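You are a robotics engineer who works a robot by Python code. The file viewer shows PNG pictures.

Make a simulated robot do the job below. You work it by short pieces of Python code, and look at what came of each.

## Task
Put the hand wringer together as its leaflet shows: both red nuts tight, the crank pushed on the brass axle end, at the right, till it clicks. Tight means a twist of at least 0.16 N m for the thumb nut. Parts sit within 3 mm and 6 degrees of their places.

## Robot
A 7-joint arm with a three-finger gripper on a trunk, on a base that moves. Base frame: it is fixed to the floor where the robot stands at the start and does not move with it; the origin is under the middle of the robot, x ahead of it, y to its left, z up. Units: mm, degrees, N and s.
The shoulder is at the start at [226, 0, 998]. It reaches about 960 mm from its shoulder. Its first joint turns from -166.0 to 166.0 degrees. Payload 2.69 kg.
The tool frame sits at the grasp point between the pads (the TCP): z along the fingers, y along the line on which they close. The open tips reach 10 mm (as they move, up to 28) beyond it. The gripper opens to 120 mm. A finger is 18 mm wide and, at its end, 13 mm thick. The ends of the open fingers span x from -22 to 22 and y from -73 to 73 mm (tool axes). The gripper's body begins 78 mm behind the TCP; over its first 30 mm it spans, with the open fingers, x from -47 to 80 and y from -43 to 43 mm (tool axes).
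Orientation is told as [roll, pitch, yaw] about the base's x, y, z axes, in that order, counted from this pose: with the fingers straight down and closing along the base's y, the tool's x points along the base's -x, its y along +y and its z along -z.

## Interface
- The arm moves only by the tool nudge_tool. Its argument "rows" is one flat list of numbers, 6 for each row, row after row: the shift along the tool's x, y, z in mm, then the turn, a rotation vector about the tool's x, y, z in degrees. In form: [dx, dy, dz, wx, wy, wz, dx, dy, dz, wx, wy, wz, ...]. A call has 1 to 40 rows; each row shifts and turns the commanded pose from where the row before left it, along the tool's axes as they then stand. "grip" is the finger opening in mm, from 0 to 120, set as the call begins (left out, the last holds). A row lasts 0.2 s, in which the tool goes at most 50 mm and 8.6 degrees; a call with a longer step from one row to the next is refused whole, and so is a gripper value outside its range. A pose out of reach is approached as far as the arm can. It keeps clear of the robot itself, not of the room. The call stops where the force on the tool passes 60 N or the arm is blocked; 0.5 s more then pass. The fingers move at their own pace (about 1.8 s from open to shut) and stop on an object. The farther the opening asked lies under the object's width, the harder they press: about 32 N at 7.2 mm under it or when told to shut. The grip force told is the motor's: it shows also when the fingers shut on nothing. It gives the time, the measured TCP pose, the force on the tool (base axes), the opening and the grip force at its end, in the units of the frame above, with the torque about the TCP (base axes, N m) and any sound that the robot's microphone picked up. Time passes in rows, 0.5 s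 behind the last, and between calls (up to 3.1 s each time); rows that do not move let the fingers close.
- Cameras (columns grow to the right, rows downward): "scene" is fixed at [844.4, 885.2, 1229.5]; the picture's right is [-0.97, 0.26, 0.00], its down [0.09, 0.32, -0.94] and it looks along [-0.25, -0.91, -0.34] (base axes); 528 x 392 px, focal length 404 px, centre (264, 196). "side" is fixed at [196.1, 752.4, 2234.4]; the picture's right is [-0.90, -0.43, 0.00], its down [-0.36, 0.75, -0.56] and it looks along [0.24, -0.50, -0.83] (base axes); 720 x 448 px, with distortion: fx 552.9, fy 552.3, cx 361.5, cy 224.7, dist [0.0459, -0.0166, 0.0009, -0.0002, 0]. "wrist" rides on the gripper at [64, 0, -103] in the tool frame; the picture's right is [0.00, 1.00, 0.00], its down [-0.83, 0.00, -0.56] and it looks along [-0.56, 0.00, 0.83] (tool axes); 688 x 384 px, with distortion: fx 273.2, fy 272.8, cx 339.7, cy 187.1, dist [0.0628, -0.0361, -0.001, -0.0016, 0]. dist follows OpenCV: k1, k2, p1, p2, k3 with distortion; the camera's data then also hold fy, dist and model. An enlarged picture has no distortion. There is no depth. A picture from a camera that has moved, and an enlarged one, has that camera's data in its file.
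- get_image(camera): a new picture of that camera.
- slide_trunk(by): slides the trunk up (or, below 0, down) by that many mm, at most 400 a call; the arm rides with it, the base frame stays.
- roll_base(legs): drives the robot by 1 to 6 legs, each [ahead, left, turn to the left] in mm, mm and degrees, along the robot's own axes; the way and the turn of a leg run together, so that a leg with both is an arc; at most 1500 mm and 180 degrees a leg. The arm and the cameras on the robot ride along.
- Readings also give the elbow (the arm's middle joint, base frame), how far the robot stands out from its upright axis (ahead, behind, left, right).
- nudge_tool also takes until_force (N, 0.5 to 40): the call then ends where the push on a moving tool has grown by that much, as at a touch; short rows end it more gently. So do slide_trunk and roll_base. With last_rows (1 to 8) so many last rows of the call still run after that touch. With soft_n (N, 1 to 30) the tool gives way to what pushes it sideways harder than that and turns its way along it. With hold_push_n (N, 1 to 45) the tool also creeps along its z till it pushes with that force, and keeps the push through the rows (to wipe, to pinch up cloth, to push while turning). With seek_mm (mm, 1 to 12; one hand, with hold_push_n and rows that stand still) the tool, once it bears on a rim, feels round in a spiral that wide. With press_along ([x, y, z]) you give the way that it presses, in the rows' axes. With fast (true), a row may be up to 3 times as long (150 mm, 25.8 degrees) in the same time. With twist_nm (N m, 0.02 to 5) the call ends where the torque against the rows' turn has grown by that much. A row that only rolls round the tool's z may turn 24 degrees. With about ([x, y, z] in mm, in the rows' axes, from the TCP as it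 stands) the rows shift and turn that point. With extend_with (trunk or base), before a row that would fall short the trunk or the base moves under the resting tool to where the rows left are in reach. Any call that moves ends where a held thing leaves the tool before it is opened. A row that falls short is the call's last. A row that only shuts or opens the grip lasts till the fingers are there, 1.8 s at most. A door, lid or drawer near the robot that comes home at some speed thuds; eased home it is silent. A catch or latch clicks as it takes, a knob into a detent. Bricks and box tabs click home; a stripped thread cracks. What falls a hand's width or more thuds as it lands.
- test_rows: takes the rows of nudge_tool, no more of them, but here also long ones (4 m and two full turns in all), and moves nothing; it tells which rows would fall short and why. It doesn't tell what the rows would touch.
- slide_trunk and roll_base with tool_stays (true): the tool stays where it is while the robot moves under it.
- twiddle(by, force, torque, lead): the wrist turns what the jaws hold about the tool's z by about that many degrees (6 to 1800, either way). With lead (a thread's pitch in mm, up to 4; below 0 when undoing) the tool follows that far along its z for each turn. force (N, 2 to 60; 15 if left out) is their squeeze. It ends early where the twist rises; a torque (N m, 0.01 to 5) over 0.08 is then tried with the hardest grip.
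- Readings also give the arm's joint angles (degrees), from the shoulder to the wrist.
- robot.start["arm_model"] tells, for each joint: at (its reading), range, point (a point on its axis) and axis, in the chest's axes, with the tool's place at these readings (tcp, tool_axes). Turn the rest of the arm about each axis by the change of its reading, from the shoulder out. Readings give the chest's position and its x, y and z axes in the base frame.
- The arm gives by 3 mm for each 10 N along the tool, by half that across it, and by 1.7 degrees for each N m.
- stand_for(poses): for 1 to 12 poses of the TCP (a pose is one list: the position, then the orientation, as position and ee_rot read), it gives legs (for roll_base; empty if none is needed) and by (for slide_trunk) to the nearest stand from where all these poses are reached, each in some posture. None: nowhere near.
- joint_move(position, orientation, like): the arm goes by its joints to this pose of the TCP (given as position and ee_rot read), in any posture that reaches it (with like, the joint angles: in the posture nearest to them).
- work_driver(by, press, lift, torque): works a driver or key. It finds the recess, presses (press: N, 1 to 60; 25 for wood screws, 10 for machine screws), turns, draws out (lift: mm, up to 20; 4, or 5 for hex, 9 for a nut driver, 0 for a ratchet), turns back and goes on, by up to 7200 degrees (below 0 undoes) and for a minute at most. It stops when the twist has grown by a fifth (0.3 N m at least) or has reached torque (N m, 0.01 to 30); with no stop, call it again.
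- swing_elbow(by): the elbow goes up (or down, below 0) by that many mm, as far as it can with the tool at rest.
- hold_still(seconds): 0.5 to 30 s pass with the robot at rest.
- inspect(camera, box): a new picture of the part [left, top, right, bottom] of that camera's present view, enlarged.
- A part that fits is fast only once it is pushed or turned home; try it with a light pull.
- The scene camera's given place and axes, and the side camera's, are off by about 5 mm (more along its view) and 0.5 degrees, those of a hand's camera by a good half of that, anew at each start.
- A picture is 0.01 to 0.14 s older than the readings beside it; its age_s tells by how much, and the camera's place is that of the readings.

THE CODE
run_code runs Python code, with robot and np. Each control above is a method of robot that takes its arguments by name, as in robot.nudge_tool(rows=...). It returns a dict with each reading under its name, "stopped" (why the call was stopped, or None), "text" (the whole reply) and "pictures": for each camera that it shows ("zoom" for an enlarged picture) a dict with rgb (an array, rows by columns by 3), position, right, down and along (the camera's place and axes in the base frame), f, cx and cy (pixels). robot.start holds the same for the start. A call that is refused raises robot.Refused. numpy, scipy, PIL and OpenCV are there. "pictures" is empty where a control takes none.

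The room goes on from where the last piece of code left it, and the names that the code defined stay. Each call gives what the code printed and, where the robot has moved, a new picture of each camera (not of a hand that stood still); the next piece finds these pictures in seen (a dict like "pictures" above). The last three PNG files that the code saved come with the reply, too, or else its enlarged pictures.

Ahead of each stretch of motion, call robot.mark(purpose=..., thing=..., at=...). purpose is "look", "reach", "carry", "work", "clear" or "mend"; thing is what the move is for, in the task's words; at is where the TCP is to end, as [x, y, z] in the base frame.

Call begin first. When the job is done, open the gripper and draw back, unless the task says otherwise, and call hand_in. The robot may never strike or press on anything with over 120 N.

Request:
begin()

```text
The code runs in /workdir/runs/start0.
t: 0.0
position: [358.1, -276.9, 1000.0]
ee_rot: [0.0, -0.1, 0.0]
force: [0.0, -1.2, -0.6]
wrist_torque: [0.0, -0.03, 0.0]
finger_gap: 120.2
finger_force: 0.1
joint angles: [-4.9, 108.0, 56.2, 126.2, 54.6, 104.1, 48.7]
elbow: [565.1, 1.6, 1128.9]
trunk travel left (down, up): [-575.0, 38.0]
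robot x, y, heading: [-1.8, 0.8, 0.2]
stands out: [640.0, 306.0, 306.0, 359.0]
chest position: [125.5, 0.6, 997.4]
chest axes: [[1.0, 0.0, 0.0], [0.0, 1.0, 0.0], [0.0, 0.0, 1.0]]
at 0 s; pictures: scene, wrist, side
```

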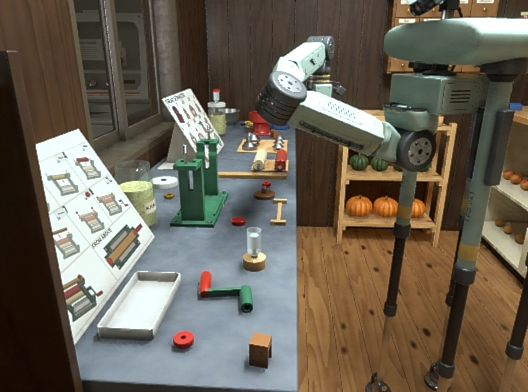

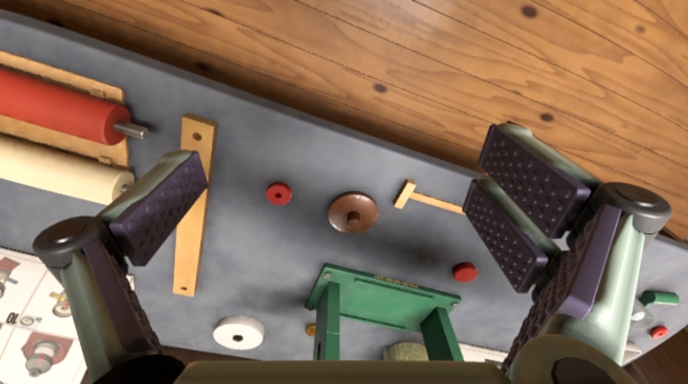

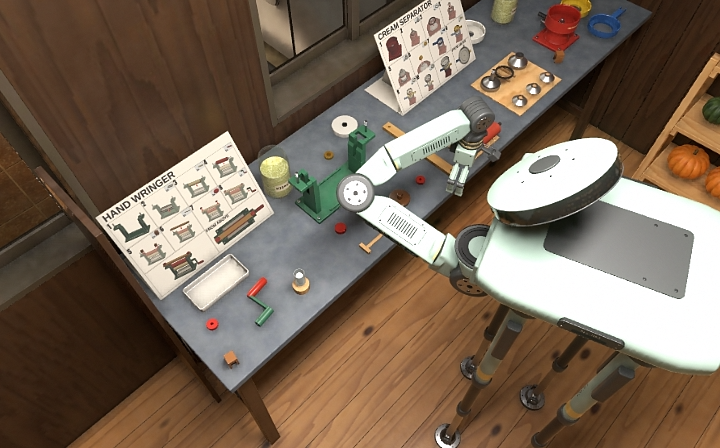

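```python
from PIL import Image
import json
print({k:v for k,v in robot.start.items() if k not in('pictures',)})
def sv(p,name):
    Image.fromarray(p['rgb']).save(name)
r=robot.inspect(camera='side',box=[90,125,280,305]); sv(r['pictures']['zoom'],'a.png'); print(r['pictures']['zoom']['rgb'].shape, r['text'])
r=robot.inspect(camera='scene',box=[20,120,170,350]); sv(r['pictures']['zoom'],'b.png')
```

```text
{'stopped': None, 'text': 't: 0.0\nposition: [358.1, -276.9, 1000.0]\nee_rot: [0.0, -0.1, 0.0]\nforce: [0.0, -1.2, -0.6]\nwrist_torque: [0.0, -0.03, 0.0]\nfinger_gap: 120.2\nfinger_force: 0.1\njoint angles: [-4.9, 108.0, 56.2, 126.2, 54.6, 104.1, 48.7]\nelbow: [565.1, 1.6, 1128.9]\ntrunk travel left (down, up): [-575.0, 38.0]\nrobot x, y, heading: [-1.8, 0.8, 0.2]\nstands out: [640.0, 306.0, 306.0, 359.0]\nchest position: [125.5, 0.6, 997.4]\nchest axes: [[1.0, 0.0, 0.0], [0.0, 1.0, 0.0], [0.0, 0.0, 1.0]]', 't': 0.0, 'position': [358.1, -276.9, 1000.0], 'ee_rot': [0.0, -0.1, 0.0], 'force': [0.0, -1.2, -0.6], 'wrist_torque': [0.0, -0.03, 0.0], 'finger_gap': 120.2, 'finger_force': 0.1, 'joint angles': [-4.9, 108.0, 56.2, 126.2, 54.6, 104.1, 48.7], 'elbow': [565.1, 1.6, 1128.9], 'trunk travel left (down, up)': [-575.0, 38.0], 'robot x, y, heading': [-1.8, 0.8, 0.2], 'stands out': [640.0, 306.0, 306.0, 359.0], 'chest position': [125.5, 0.6, 997.4], 'chest axes': [[1.0, 0.0, 0.0], [0.0, 1.0, 0.0], [0.0, 0.0, 1.0]], 'arm_model': {'at': [-4.95, 107.97, 56.21, 126.25, 54.61, 104.11, 48.7], 'range': [[-164.0, 164.0], [-66.0, 124.0], [-147.0, 147.0], [2.0, 147.0], [-164.0, 164.0], [-115.0, 115.0], [-172.0, 172.0]], 'point': [[100.0, 0.0, 100.0], [100.0, 0.0, 0.0], [202.3, 8.9, 33.3], [437.7, -0.2, 129.7], [388.8, -99.3, 177.7], [232.0, -277.6, 237.5], [232.0, -277.6, 167.5]],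 'axis': [[0.0, 0.0, -1.0], [0.0863, -0.9963, 0.0], [0.9477, 0.0821, 0.3085], [0.3034, -0.532, -0.7905], [-0.6404, -0.7282, 0.2442], [0.7509, -0.6604, 0.0001], [-0.0002, -0.0004, -1.0]], 'slides': [False, False, False, False, False, False, False], 'tcp': [232.0, -277.7, 2.1], 'tool_axes': [[-1.0, 0.0006, 0.0002], [0.0006, 1.0, -0.0004], [-0.0002, -0.0004, -1.0]]}}
(450, 720, 3) 2.50 times; it has an f, cx and cy of its own
at 0 s; pictures: a.png, b.png
```

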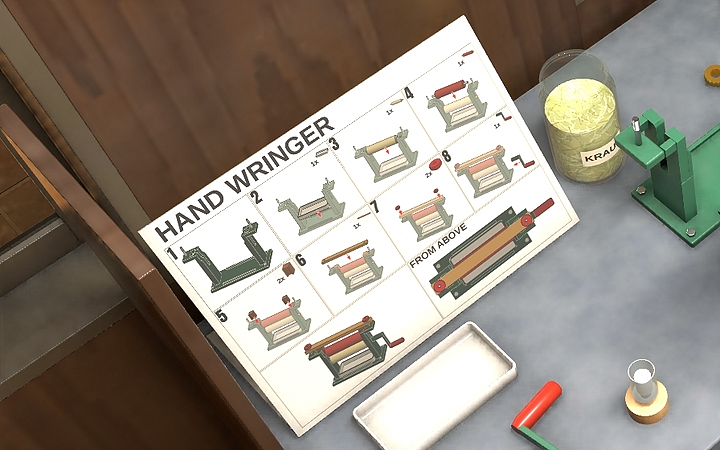

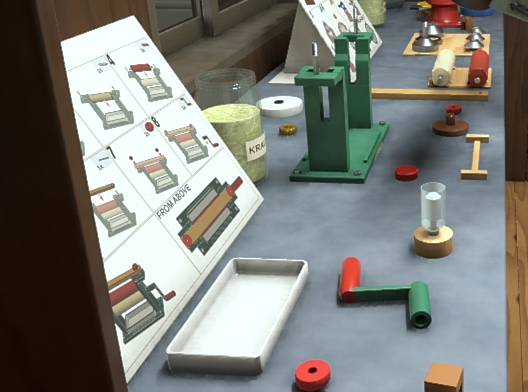

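```python
import cv2
def zoom(cam,box,name,up=1):
    r=robot.inspect(camera=cam,box=box); p=r['pictures']['zoom']
    im=p['rgb']
    if up!=1: im=cv2.resize(im,None,fx=up,fy=up,interpolation=cv2.INTER_CUBIC)
    Image.fromarray(im).save(name); return p
zoom('side',[105,195,185,255],'a.png',1.5)
zoom('side',[170,150,250,210],'b.png',1.5)
zoom('side',[125,225,205,285],'c.png',1.5)
```

```text
at 0 s; pictures: a.png, b.png, c.png
```

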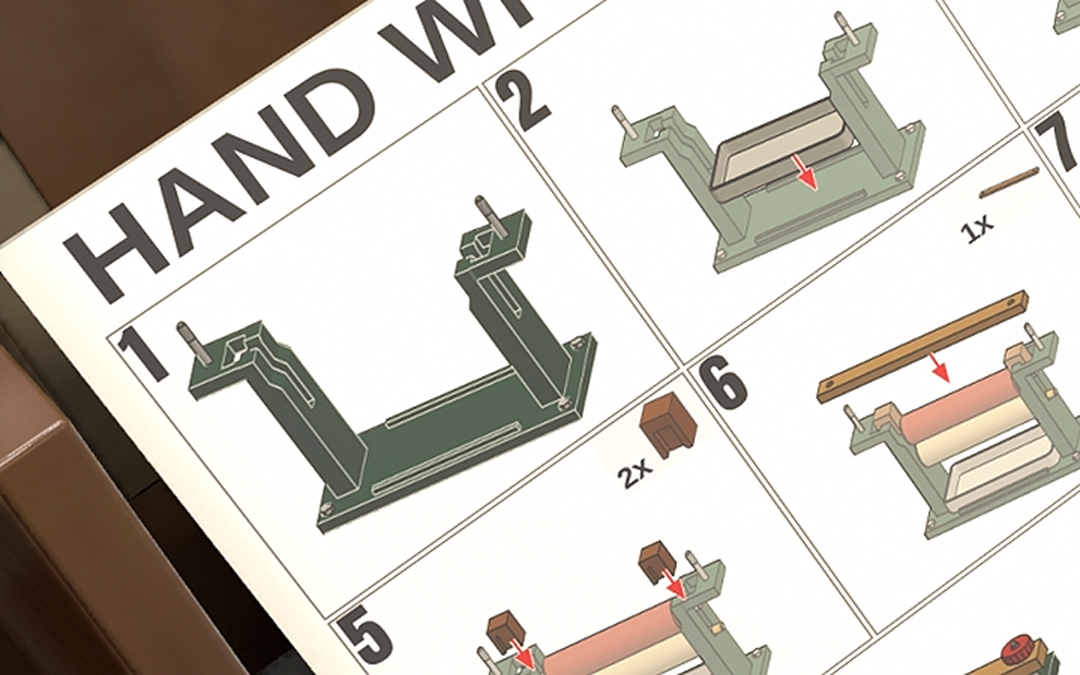

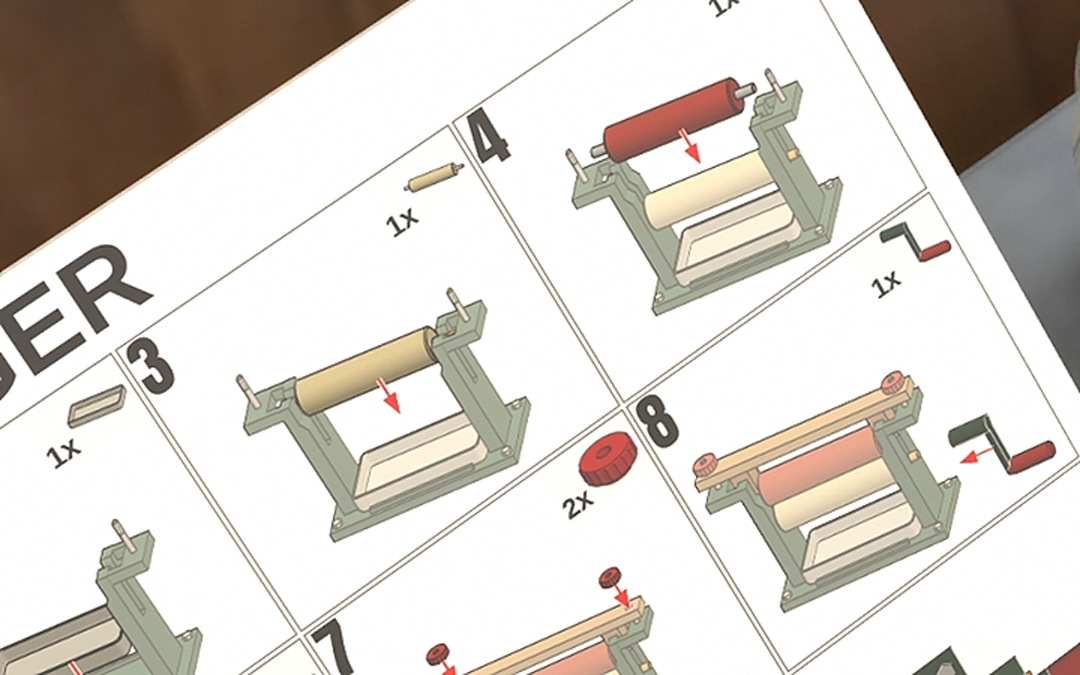

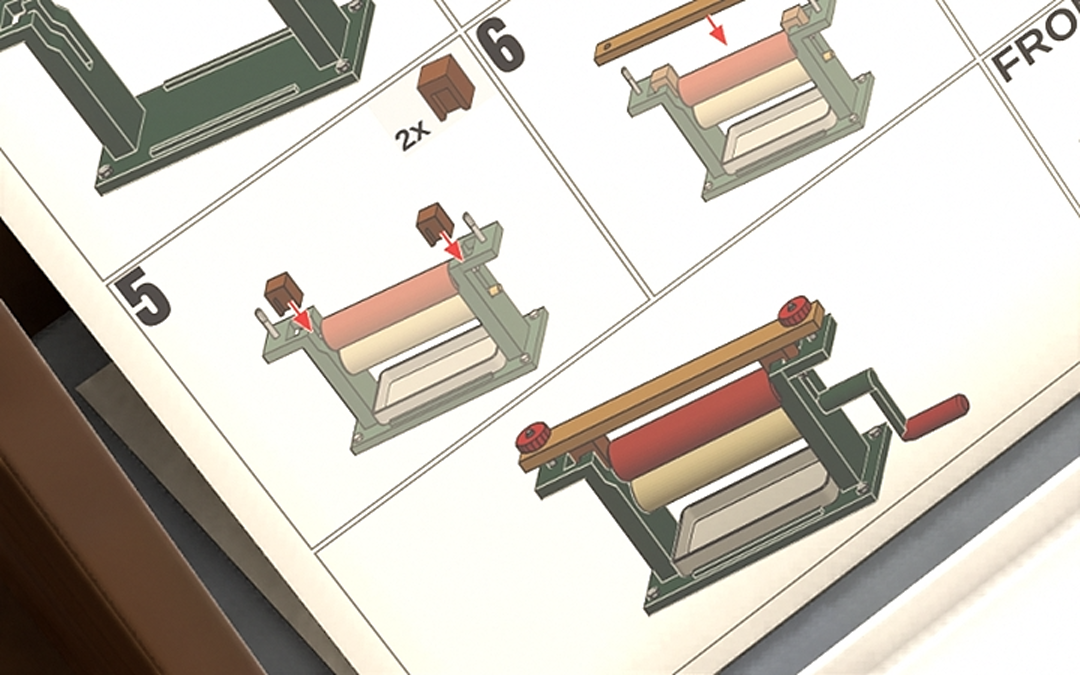

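```python
zoom('side',[190,190,270,250],'a.png',1.5)
zoom('side',[170,240,330,380],'b.png',1.5)
zoom('side',[280,100,440,260],'c.png',1.5)
```

```text
at 0 s; pictures: a.png, b.png, c.png
```

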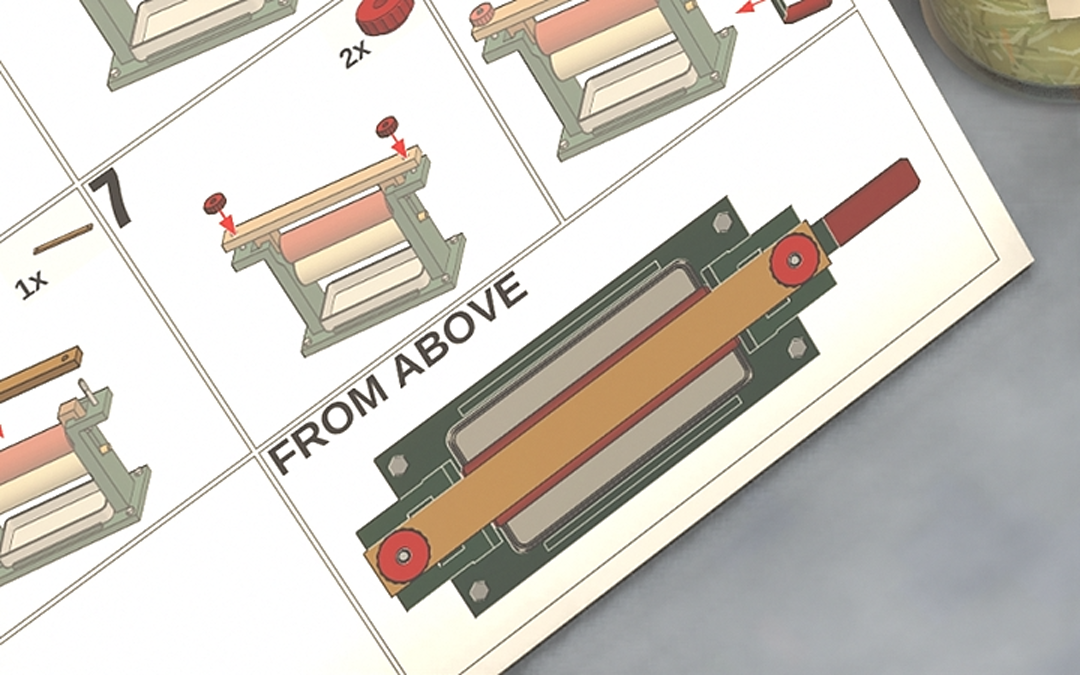

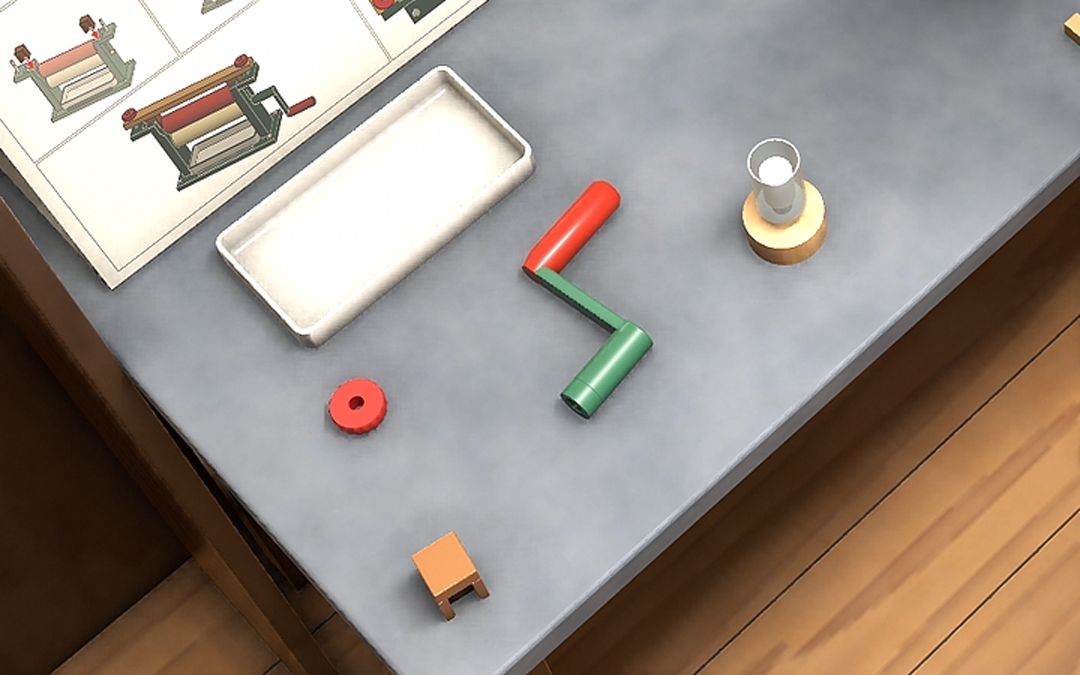

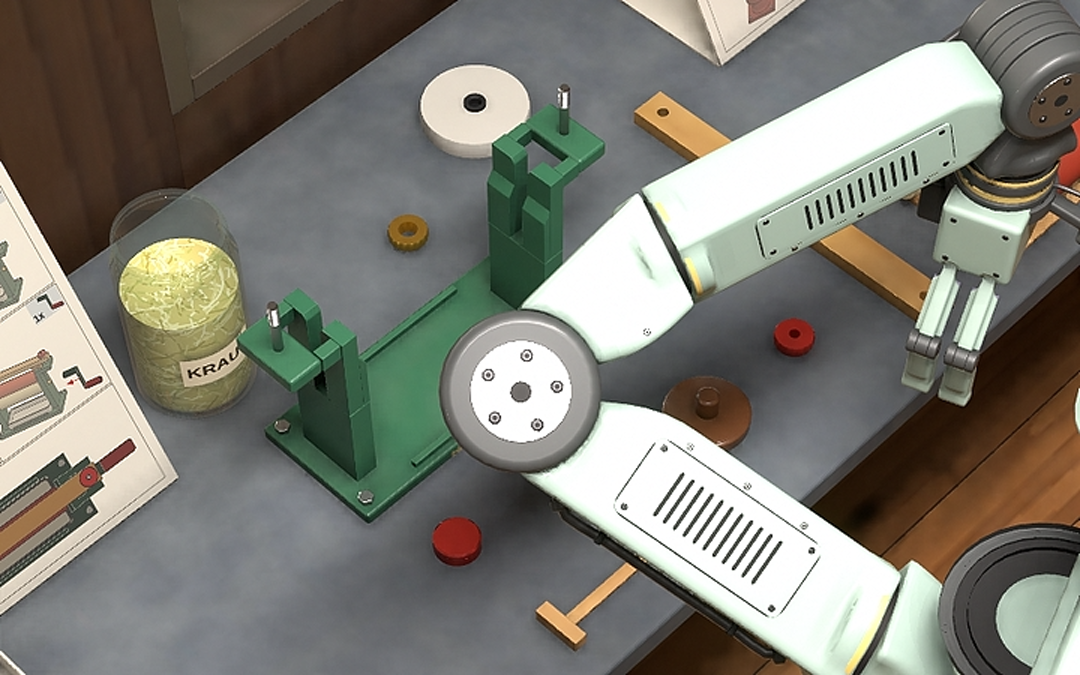

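```python
zoom('scene',[160,130,300,235],'a.png',2)
zoom('scene',[90,255,290,385],'b.png',2)
zoom('side',[420,0,620,180],'c.png',1.5)
```

```text
at 0 s; pictures: a.png, b.png, c.png
```

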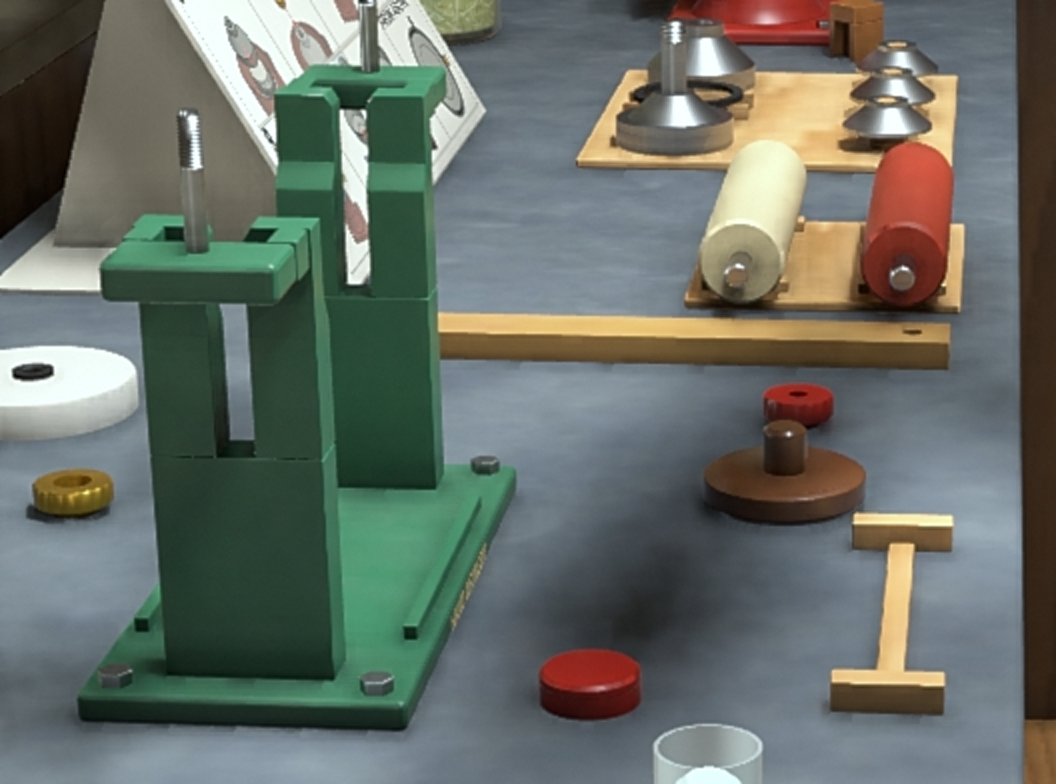

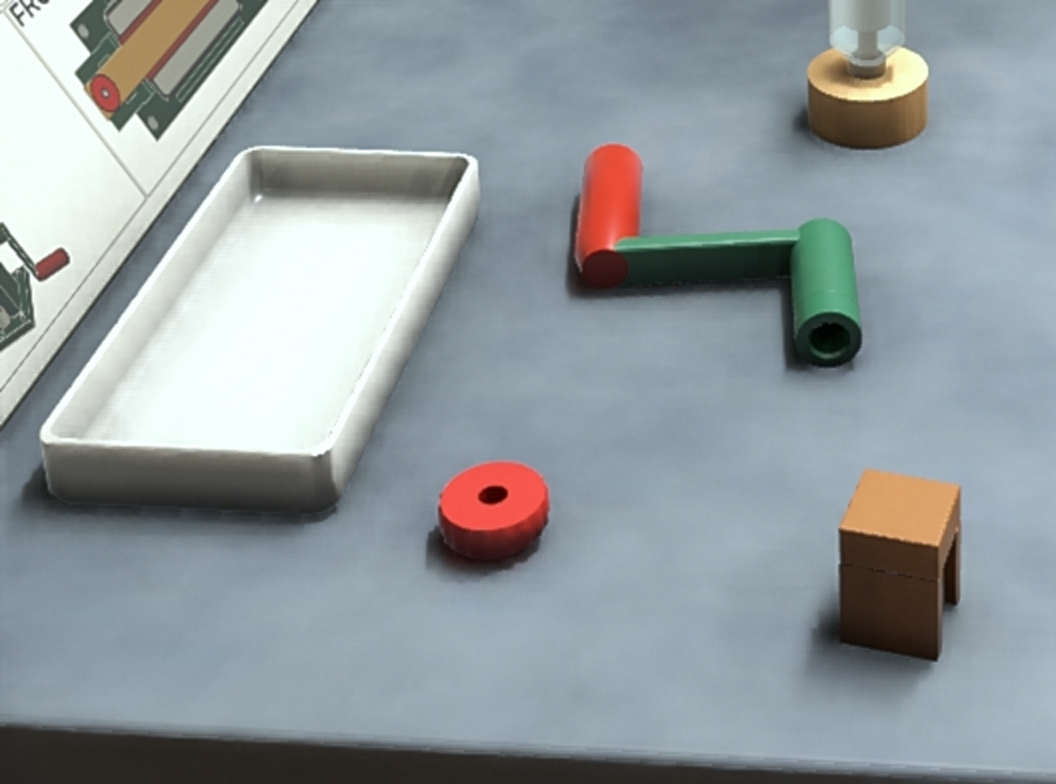

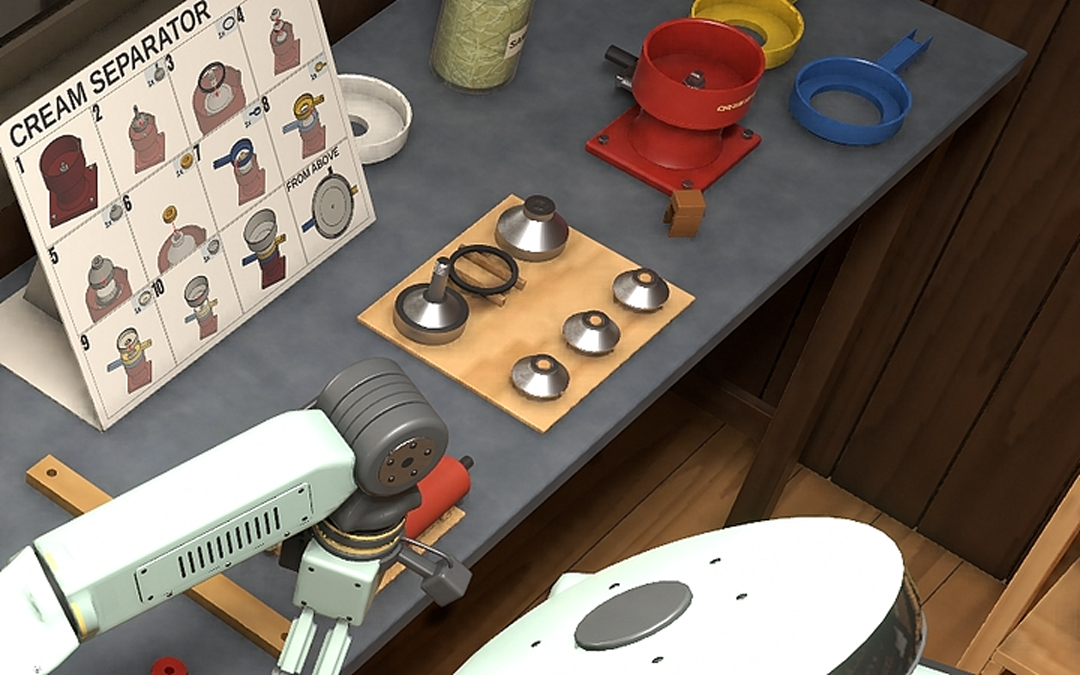

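```python
from scipy.spatial.transform import Rotation as Rot
from scipy.optimize import least_squares
P={}
def Z(cam,box,name,up=1.5,grid=False):
    r=robot.inspect(camera=cam,box=box); p=dict(r['pictures']['zoom'])
    im=p['rgb']
    if up!=1:
        im=cv2.resize(im,None,fx=up,fy=up,interpolation=cv2.INTER_CUBIC)
        p['f']=p['f']*up; p['cx']=(p['cx']+.5)*up-.5; p['cy']=(p['cy']+.5)*up-.5
        if 'fy' in p: p['fy']=p['fy']*up
    p['rgb']=im; p['cam']=cam
    P[name]=p
    Image.fromarray(im).save(name+'.png'); return p
p=Z('side',[285,160,355,230],'f_side1')
print({k:v for k,v in p.items() if k!='rgb'})
p=Z('side',[330,115,400,185],'f_side2')
p=Z('wrist',[280,240,480,384],'f_w')
print({k:v for k,v in p.items() if k!='rgb'})
print({k:v for k,v in robot.start['pictures']['wrist'].items() if k!='rgb'})
```

```text
{'position': array([ 196.1,  752.4, 2234.4]), 'right': array([-0.904 , -0.4275,  0.    ]), 'down': array([-0.3553,  0.7515, -0.5559]), 'along': array([ 0.2376, -0.5025, -0.8313]), 'f': 5324.4, 'cx': 939.5500000000001, 'cy': 623.95, 'age_s': 0.071, 'cam': 'side'}
{'position': array([ 292. , -278.3, 1104. ]), 'right': array([-0.0038,  1.    , -0.002 ]), 'down': array([0.8323, 0.0043, 0.5543]), 'along': array([ 5.544e-01,  4.000e-04, -8.323e-01]), 'f': 1111.8000000000002, 'cx': 354.85, 'cy': -213.04999999999998, 'age_s': 0.048, 'cam': 'wrist'}
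{'position': array([ 292. , -278.3, 1104. ]), 'right': array([-0.0038,  1.    , -0.002 ]), 'down': array([0.8323, 0.0043, 0.5543]), 'along': array([ 5.544e-01,  4.000e-04, -8.323e-01]), 'f': 273.2, 'cx': 339.7, 'cy': 187.1, 'fy': 272.8, 'dist': array([ 0.0628, -0.0361, -0.001 , -0.0016,  0.    ]), 'model': 'radial', 'age_s': 0.048}
at 0 s; pictures: f_side1.png, f_side2.png, f_w.png
```

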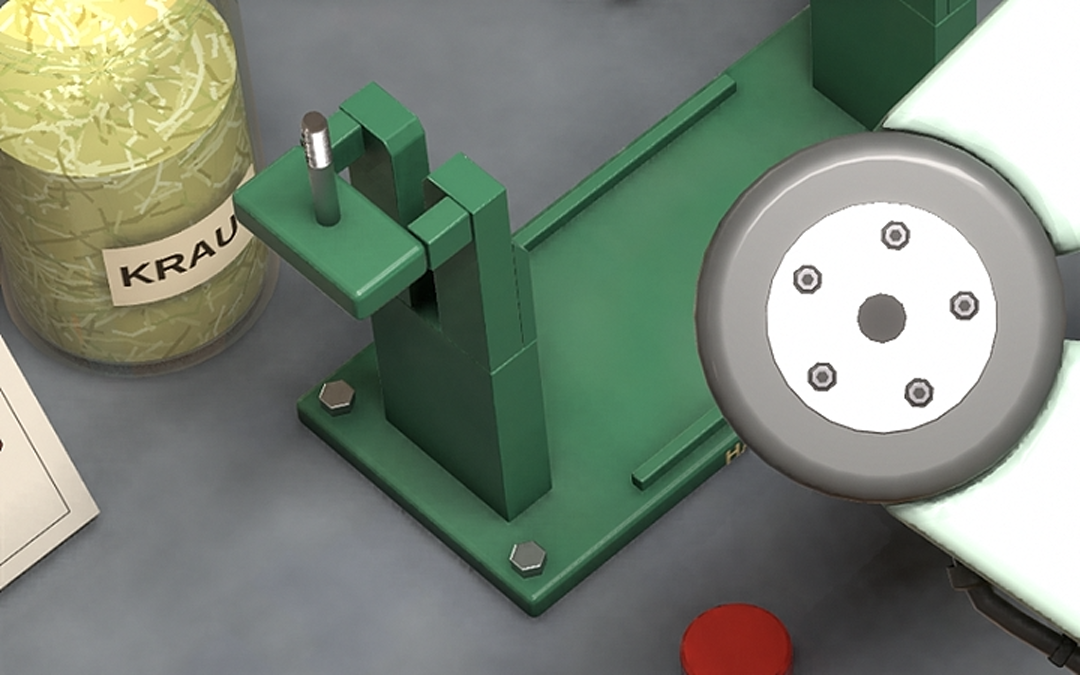

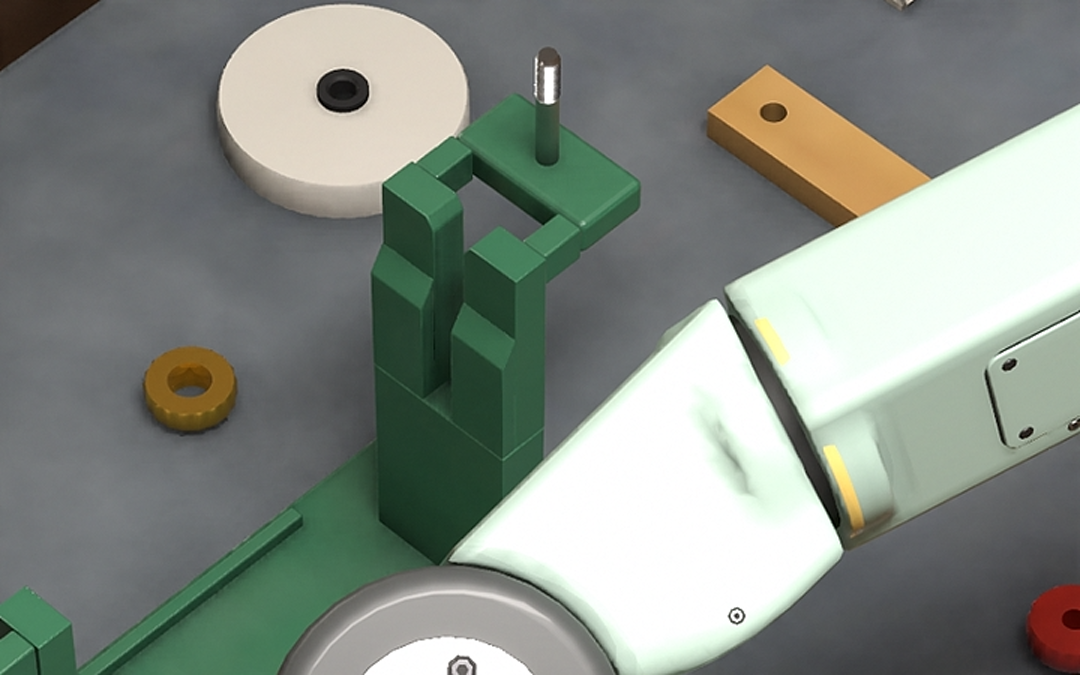

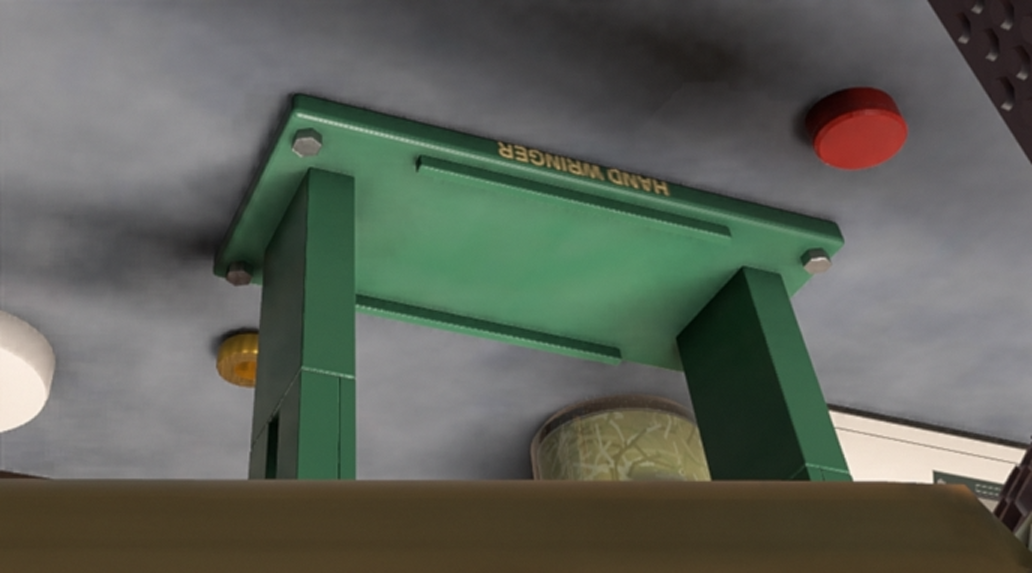

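```python
Z('scene',[160,150,240,230],'f_sc1',2)
Z('scene',[185,125,265,205],'f_sc2',2)
Z('wrist',[0,40,230,310],'r_w',2)
```

```text
at 0 s; pictures: f_sc1.png, f_sc2.png, r_w.png
```

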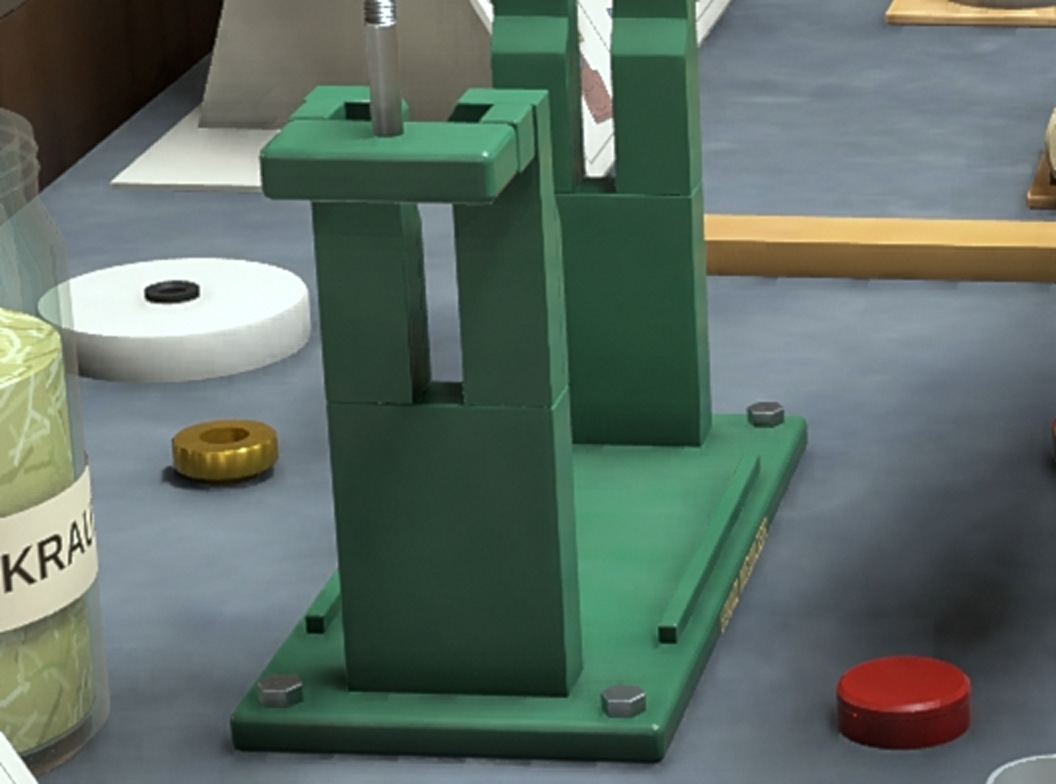

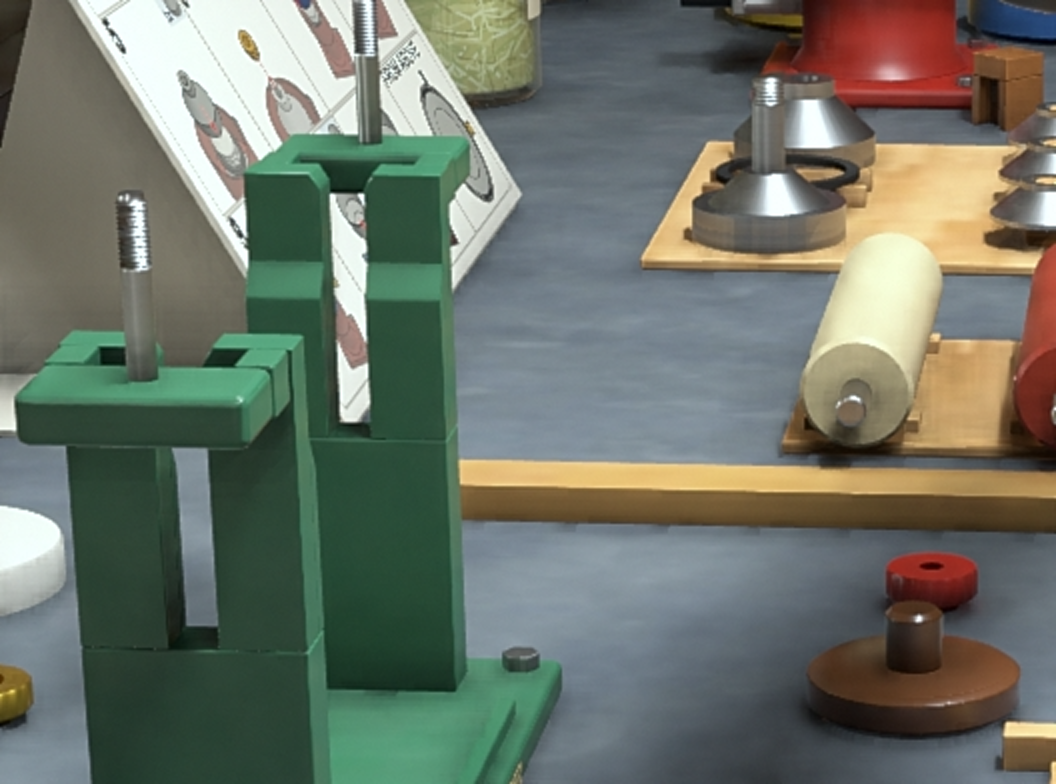

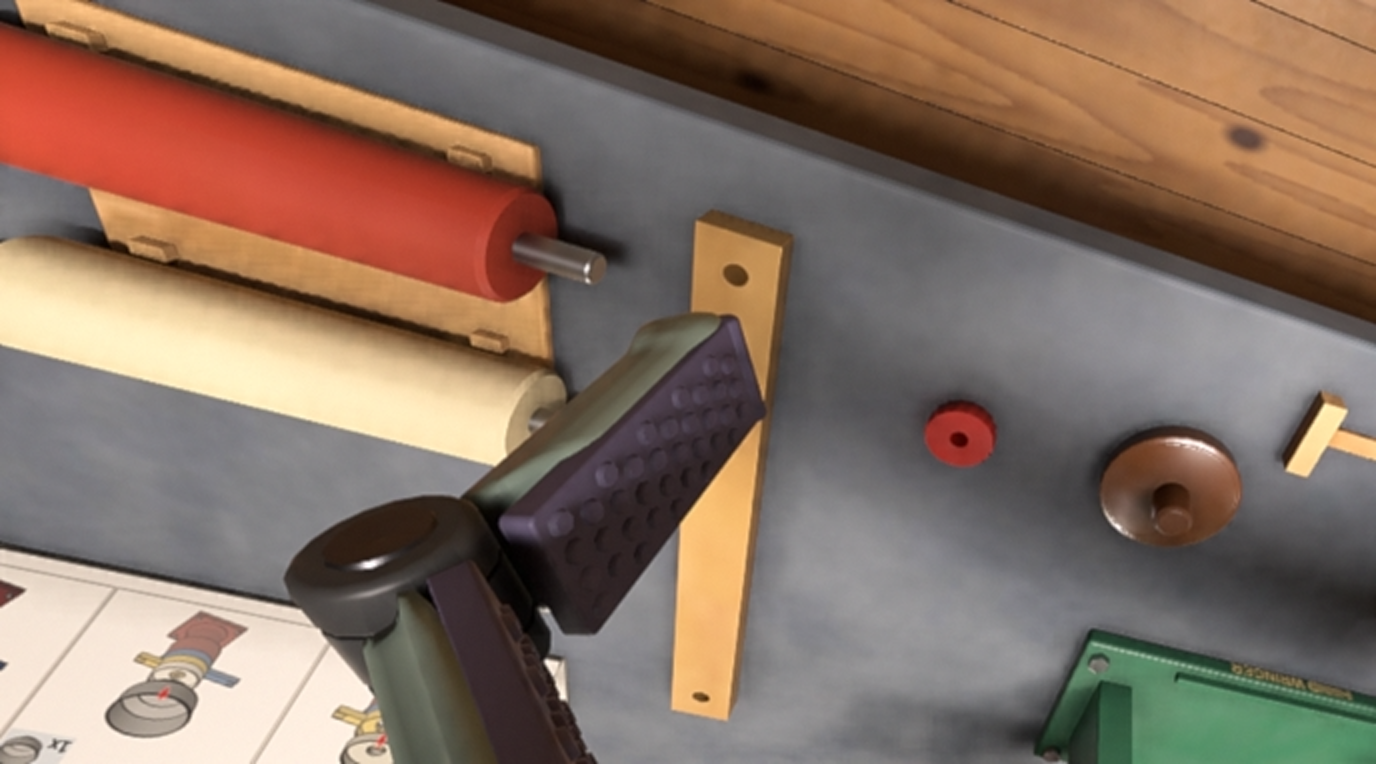

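```python
def camRt(p):
    R=np.array([p['right'],p['down'],p['along']],float)
    U,_,Vt=np.linalg.svd(R); R=U@Vt
    return R,np.array(p['position'],float)
def norm_uv(p,u,v):
    if 'dist' in p and p['dist'] is not None:
        K=np.array([[p['f'],0,p['cx']],[0,p.get('fy',p['f']),p['cy']],[0,0,1]])
        return cv2.undistortPoints(np.array([[[u,v]]],float),K,np.array(p['dist'],float))[0,0]
    return np.array([(u-p['cx'])/p['f'],(v-p['cy'])/p.get('fy',p['f'])])
CORR={'scene':np.zeros(6),'side':np.zeros(6),'wrist':np.zeros(6)}
def camC(p,corr=None):
    R,t=camRt(p); c=(corr or CORR)[p['cam']]
    return Rot.from_rotvec(np.radians(c[3:])).as_matrix()@R, t+R.T@c[:3]
def ray(n,u,v):
    p=P[n]; R,t=camC(p); d=R.T@np.r_[norm_uv(p,u,v),1]; return t,d/np.linalg.norm(d)
def onz(n,u,v,z):
    t,d=ray(n,u,v); return t+d*(z-t[2])/d[2]
def tri(obs):
    A=np.zeros((3,3));b=np.zeros(3);rs=[]
    for n,u,v in obs:
        t,d=ray(n,u,v); M=np.eye(3)-np.outer(d,d); A+=M;b+=M@t; rs.append((t,M))
    X=np.linalg.solve(A,b); return X,[round(float(np.linalg.norm(M@(X-t))),1) for t,M in rs]
def proj(n,X,corr=None):
    p=P[n]; R,t=camC(p,corr); c=(np.atleast_2d(X)-t)@R.T; xy=c[:,:2]/c[:,2:]
    if 'dist' in p and p['dist'] is not None:
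        k1,k2,p1,p2,k3=p['dist']; x,y=xy.T; r2=x*x+y*y; s=1+k1*r2+k2*r2*r2+k3*r2**3
        xy=np.c_[x*s+2*p1*x*y+p2*(r2+2*x*x), y*s+p1*(r2+2*y*y)+2*p2*x*y]
    o=xy*[p['f'],p.get('fy',p['f'])]+[p['cx'],p['cy']]
    return o[0] if np.ndim(X)==1 else o
np.set_printoptions(precision=1,suppress=True,linewidth=150)
OBS={
'bFL':[('f_side1',527,555),('f_sc1',623,695),('f_w',817,262)],
'bBL':[('f_side1',336,394),('f_sc1',280,685)],
'bFR':[('f_sc1',765,409),('f_w',307,144)],
'sLtop':[('f_side1',314,120),('f_sc2',131,194)],
'sLbase':[('f_side1',328,219),('f_sc1',388,131)],
'sRbase':[('f_side2',548,158),('f_sc2',371,141)],
'cap':[('f_sc1',903,683),('f_side1',737,645),('f_w',861,137)],
'nut1':[('f_sc2',932,566),('r_w',959,439),('f_side2',1072,620)],
'barfar':[('f_side2',773,112),('r_w',701,697)],
'gold':[('f_side2',190,380),('f_sc1',224,435)],
'disc':[('f_side2',343,88),('f_sc1',172,290)],
'knob':[('f_sc2',914,611),('r_w',1174,519)],
}
for k,o in OBS.items(): print(k,*tri(o))
Z('side',[175,245,285,335],'t_side')
Z('scene',[90,255,270,355],'t_sc',2)
Z('side',[190,305,270,375],'b_side')
```

```text
bFL [730.7 -74.5 818. ] [3.9, 3.5, 2.8]
bBL [815.9 -96.6 824.9] [0.8, 0.8]
bFR [ 651.8 -296.7  818.8] [1.0, 1.0]
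sLtop [ 781.   -59.4 1026.1] [0.7, 0.7]
sLbase [780.8 -58.1 981.6] [0.3, 0.3]
sRbase [ 689.3 -322.2  981.6] [0.4, 0.4]
cap [655.2 -73.9 813.4] [3.1, 3.2, 2.8]
nut1 [ 501.5 -354.9  814.7] [3.7, 4.5, 6.1]
barfar [ 695.8 -536.3  804.7] [4.6, 4.6]
gold [ 820.2 -311.   821.8] [0.6, 0.6]
disc [ 830.9 -453.8  827.1] [1.1, 1.1]
knob [ 531.1 -259.6  834. ] [2.1, 2.1]
at 0 s; pictures: t_side.png, t_sc.png, b_side.png
```

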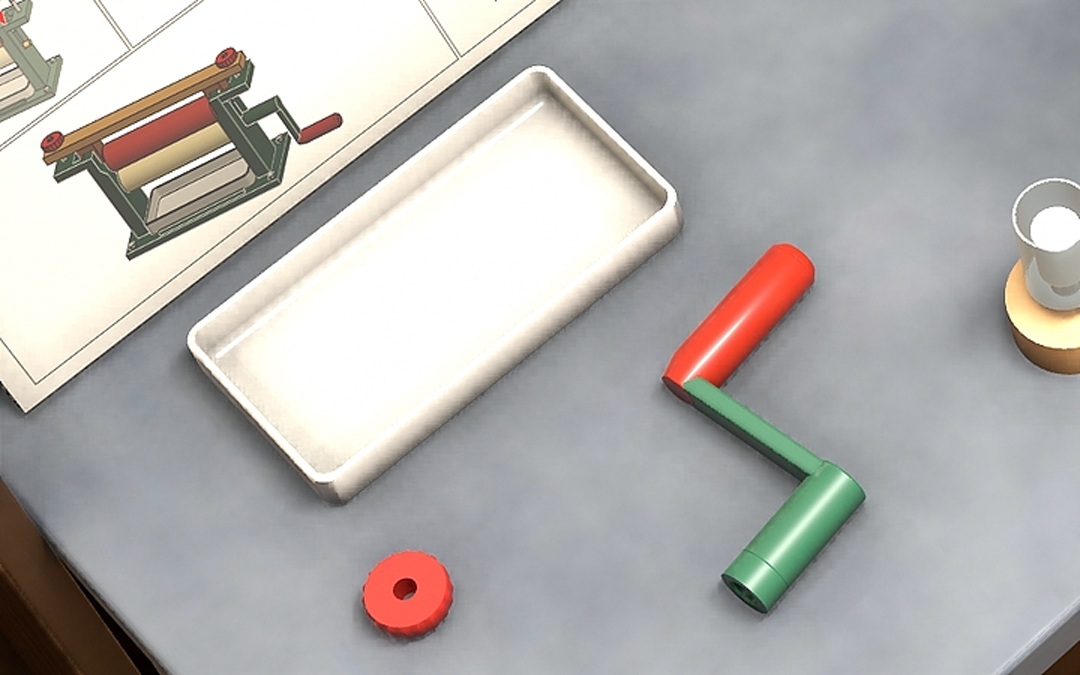

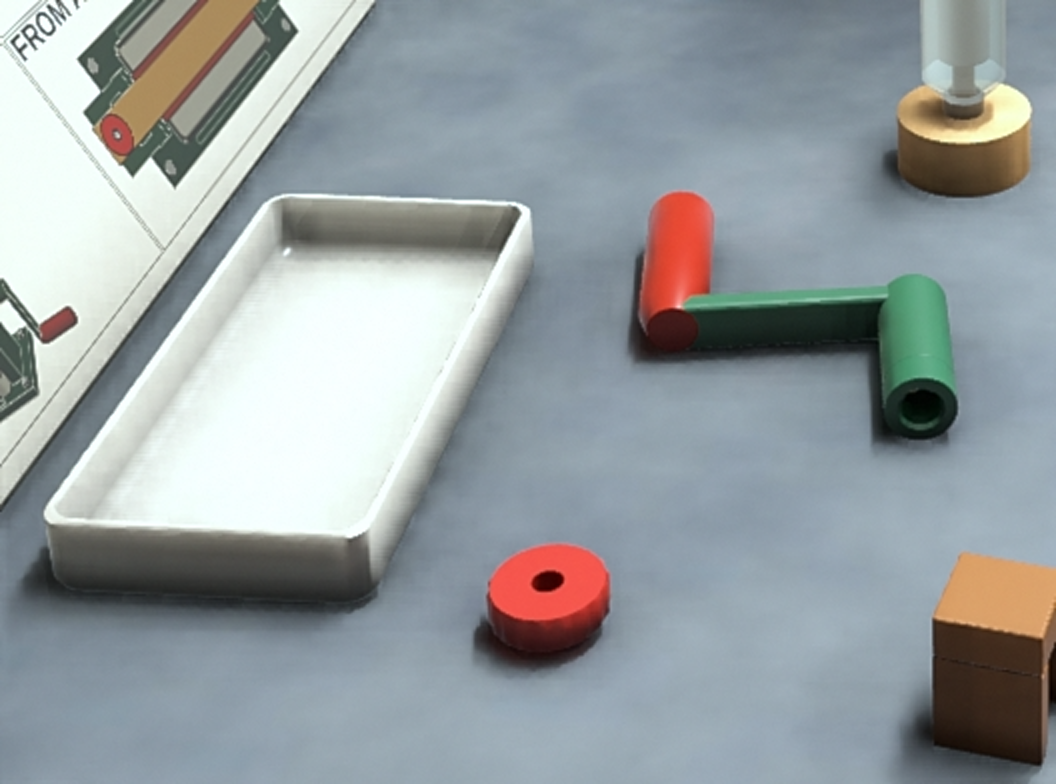

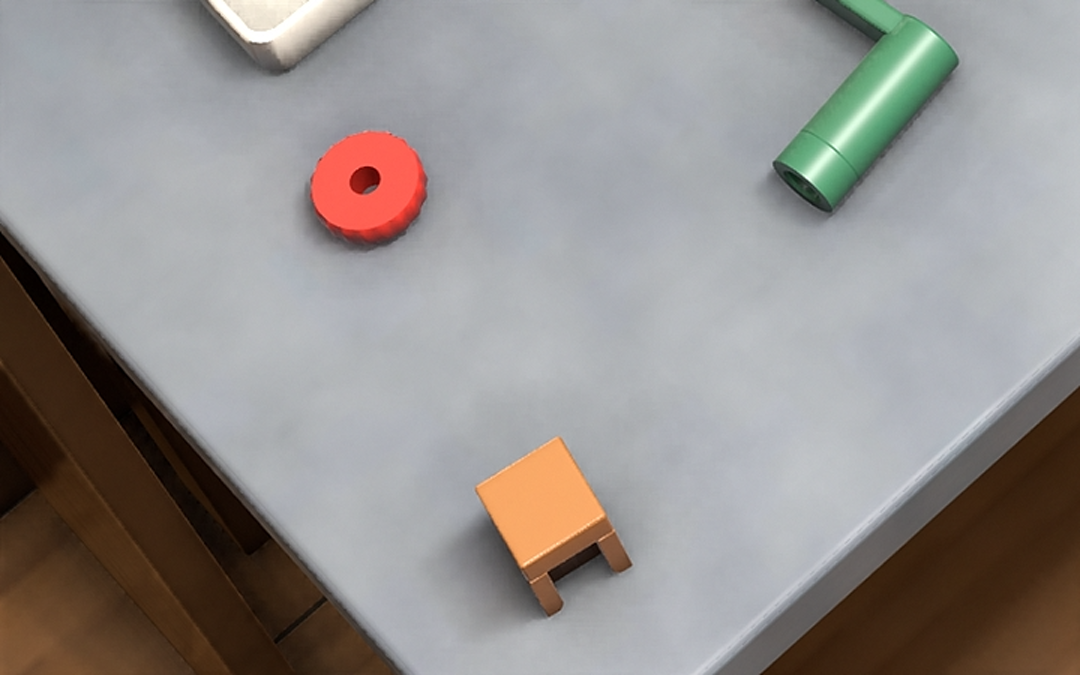

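```python
Z('scene',[215,320,295,380],'b_sc',2)
Z('side',[530,25,590,75],'b2_side')
Z('scene',[185,262,265,322],'c_sc',2)
```

```text
at 0 s; pictures: b_sc.png, b2_side.png, c_sc.png
```

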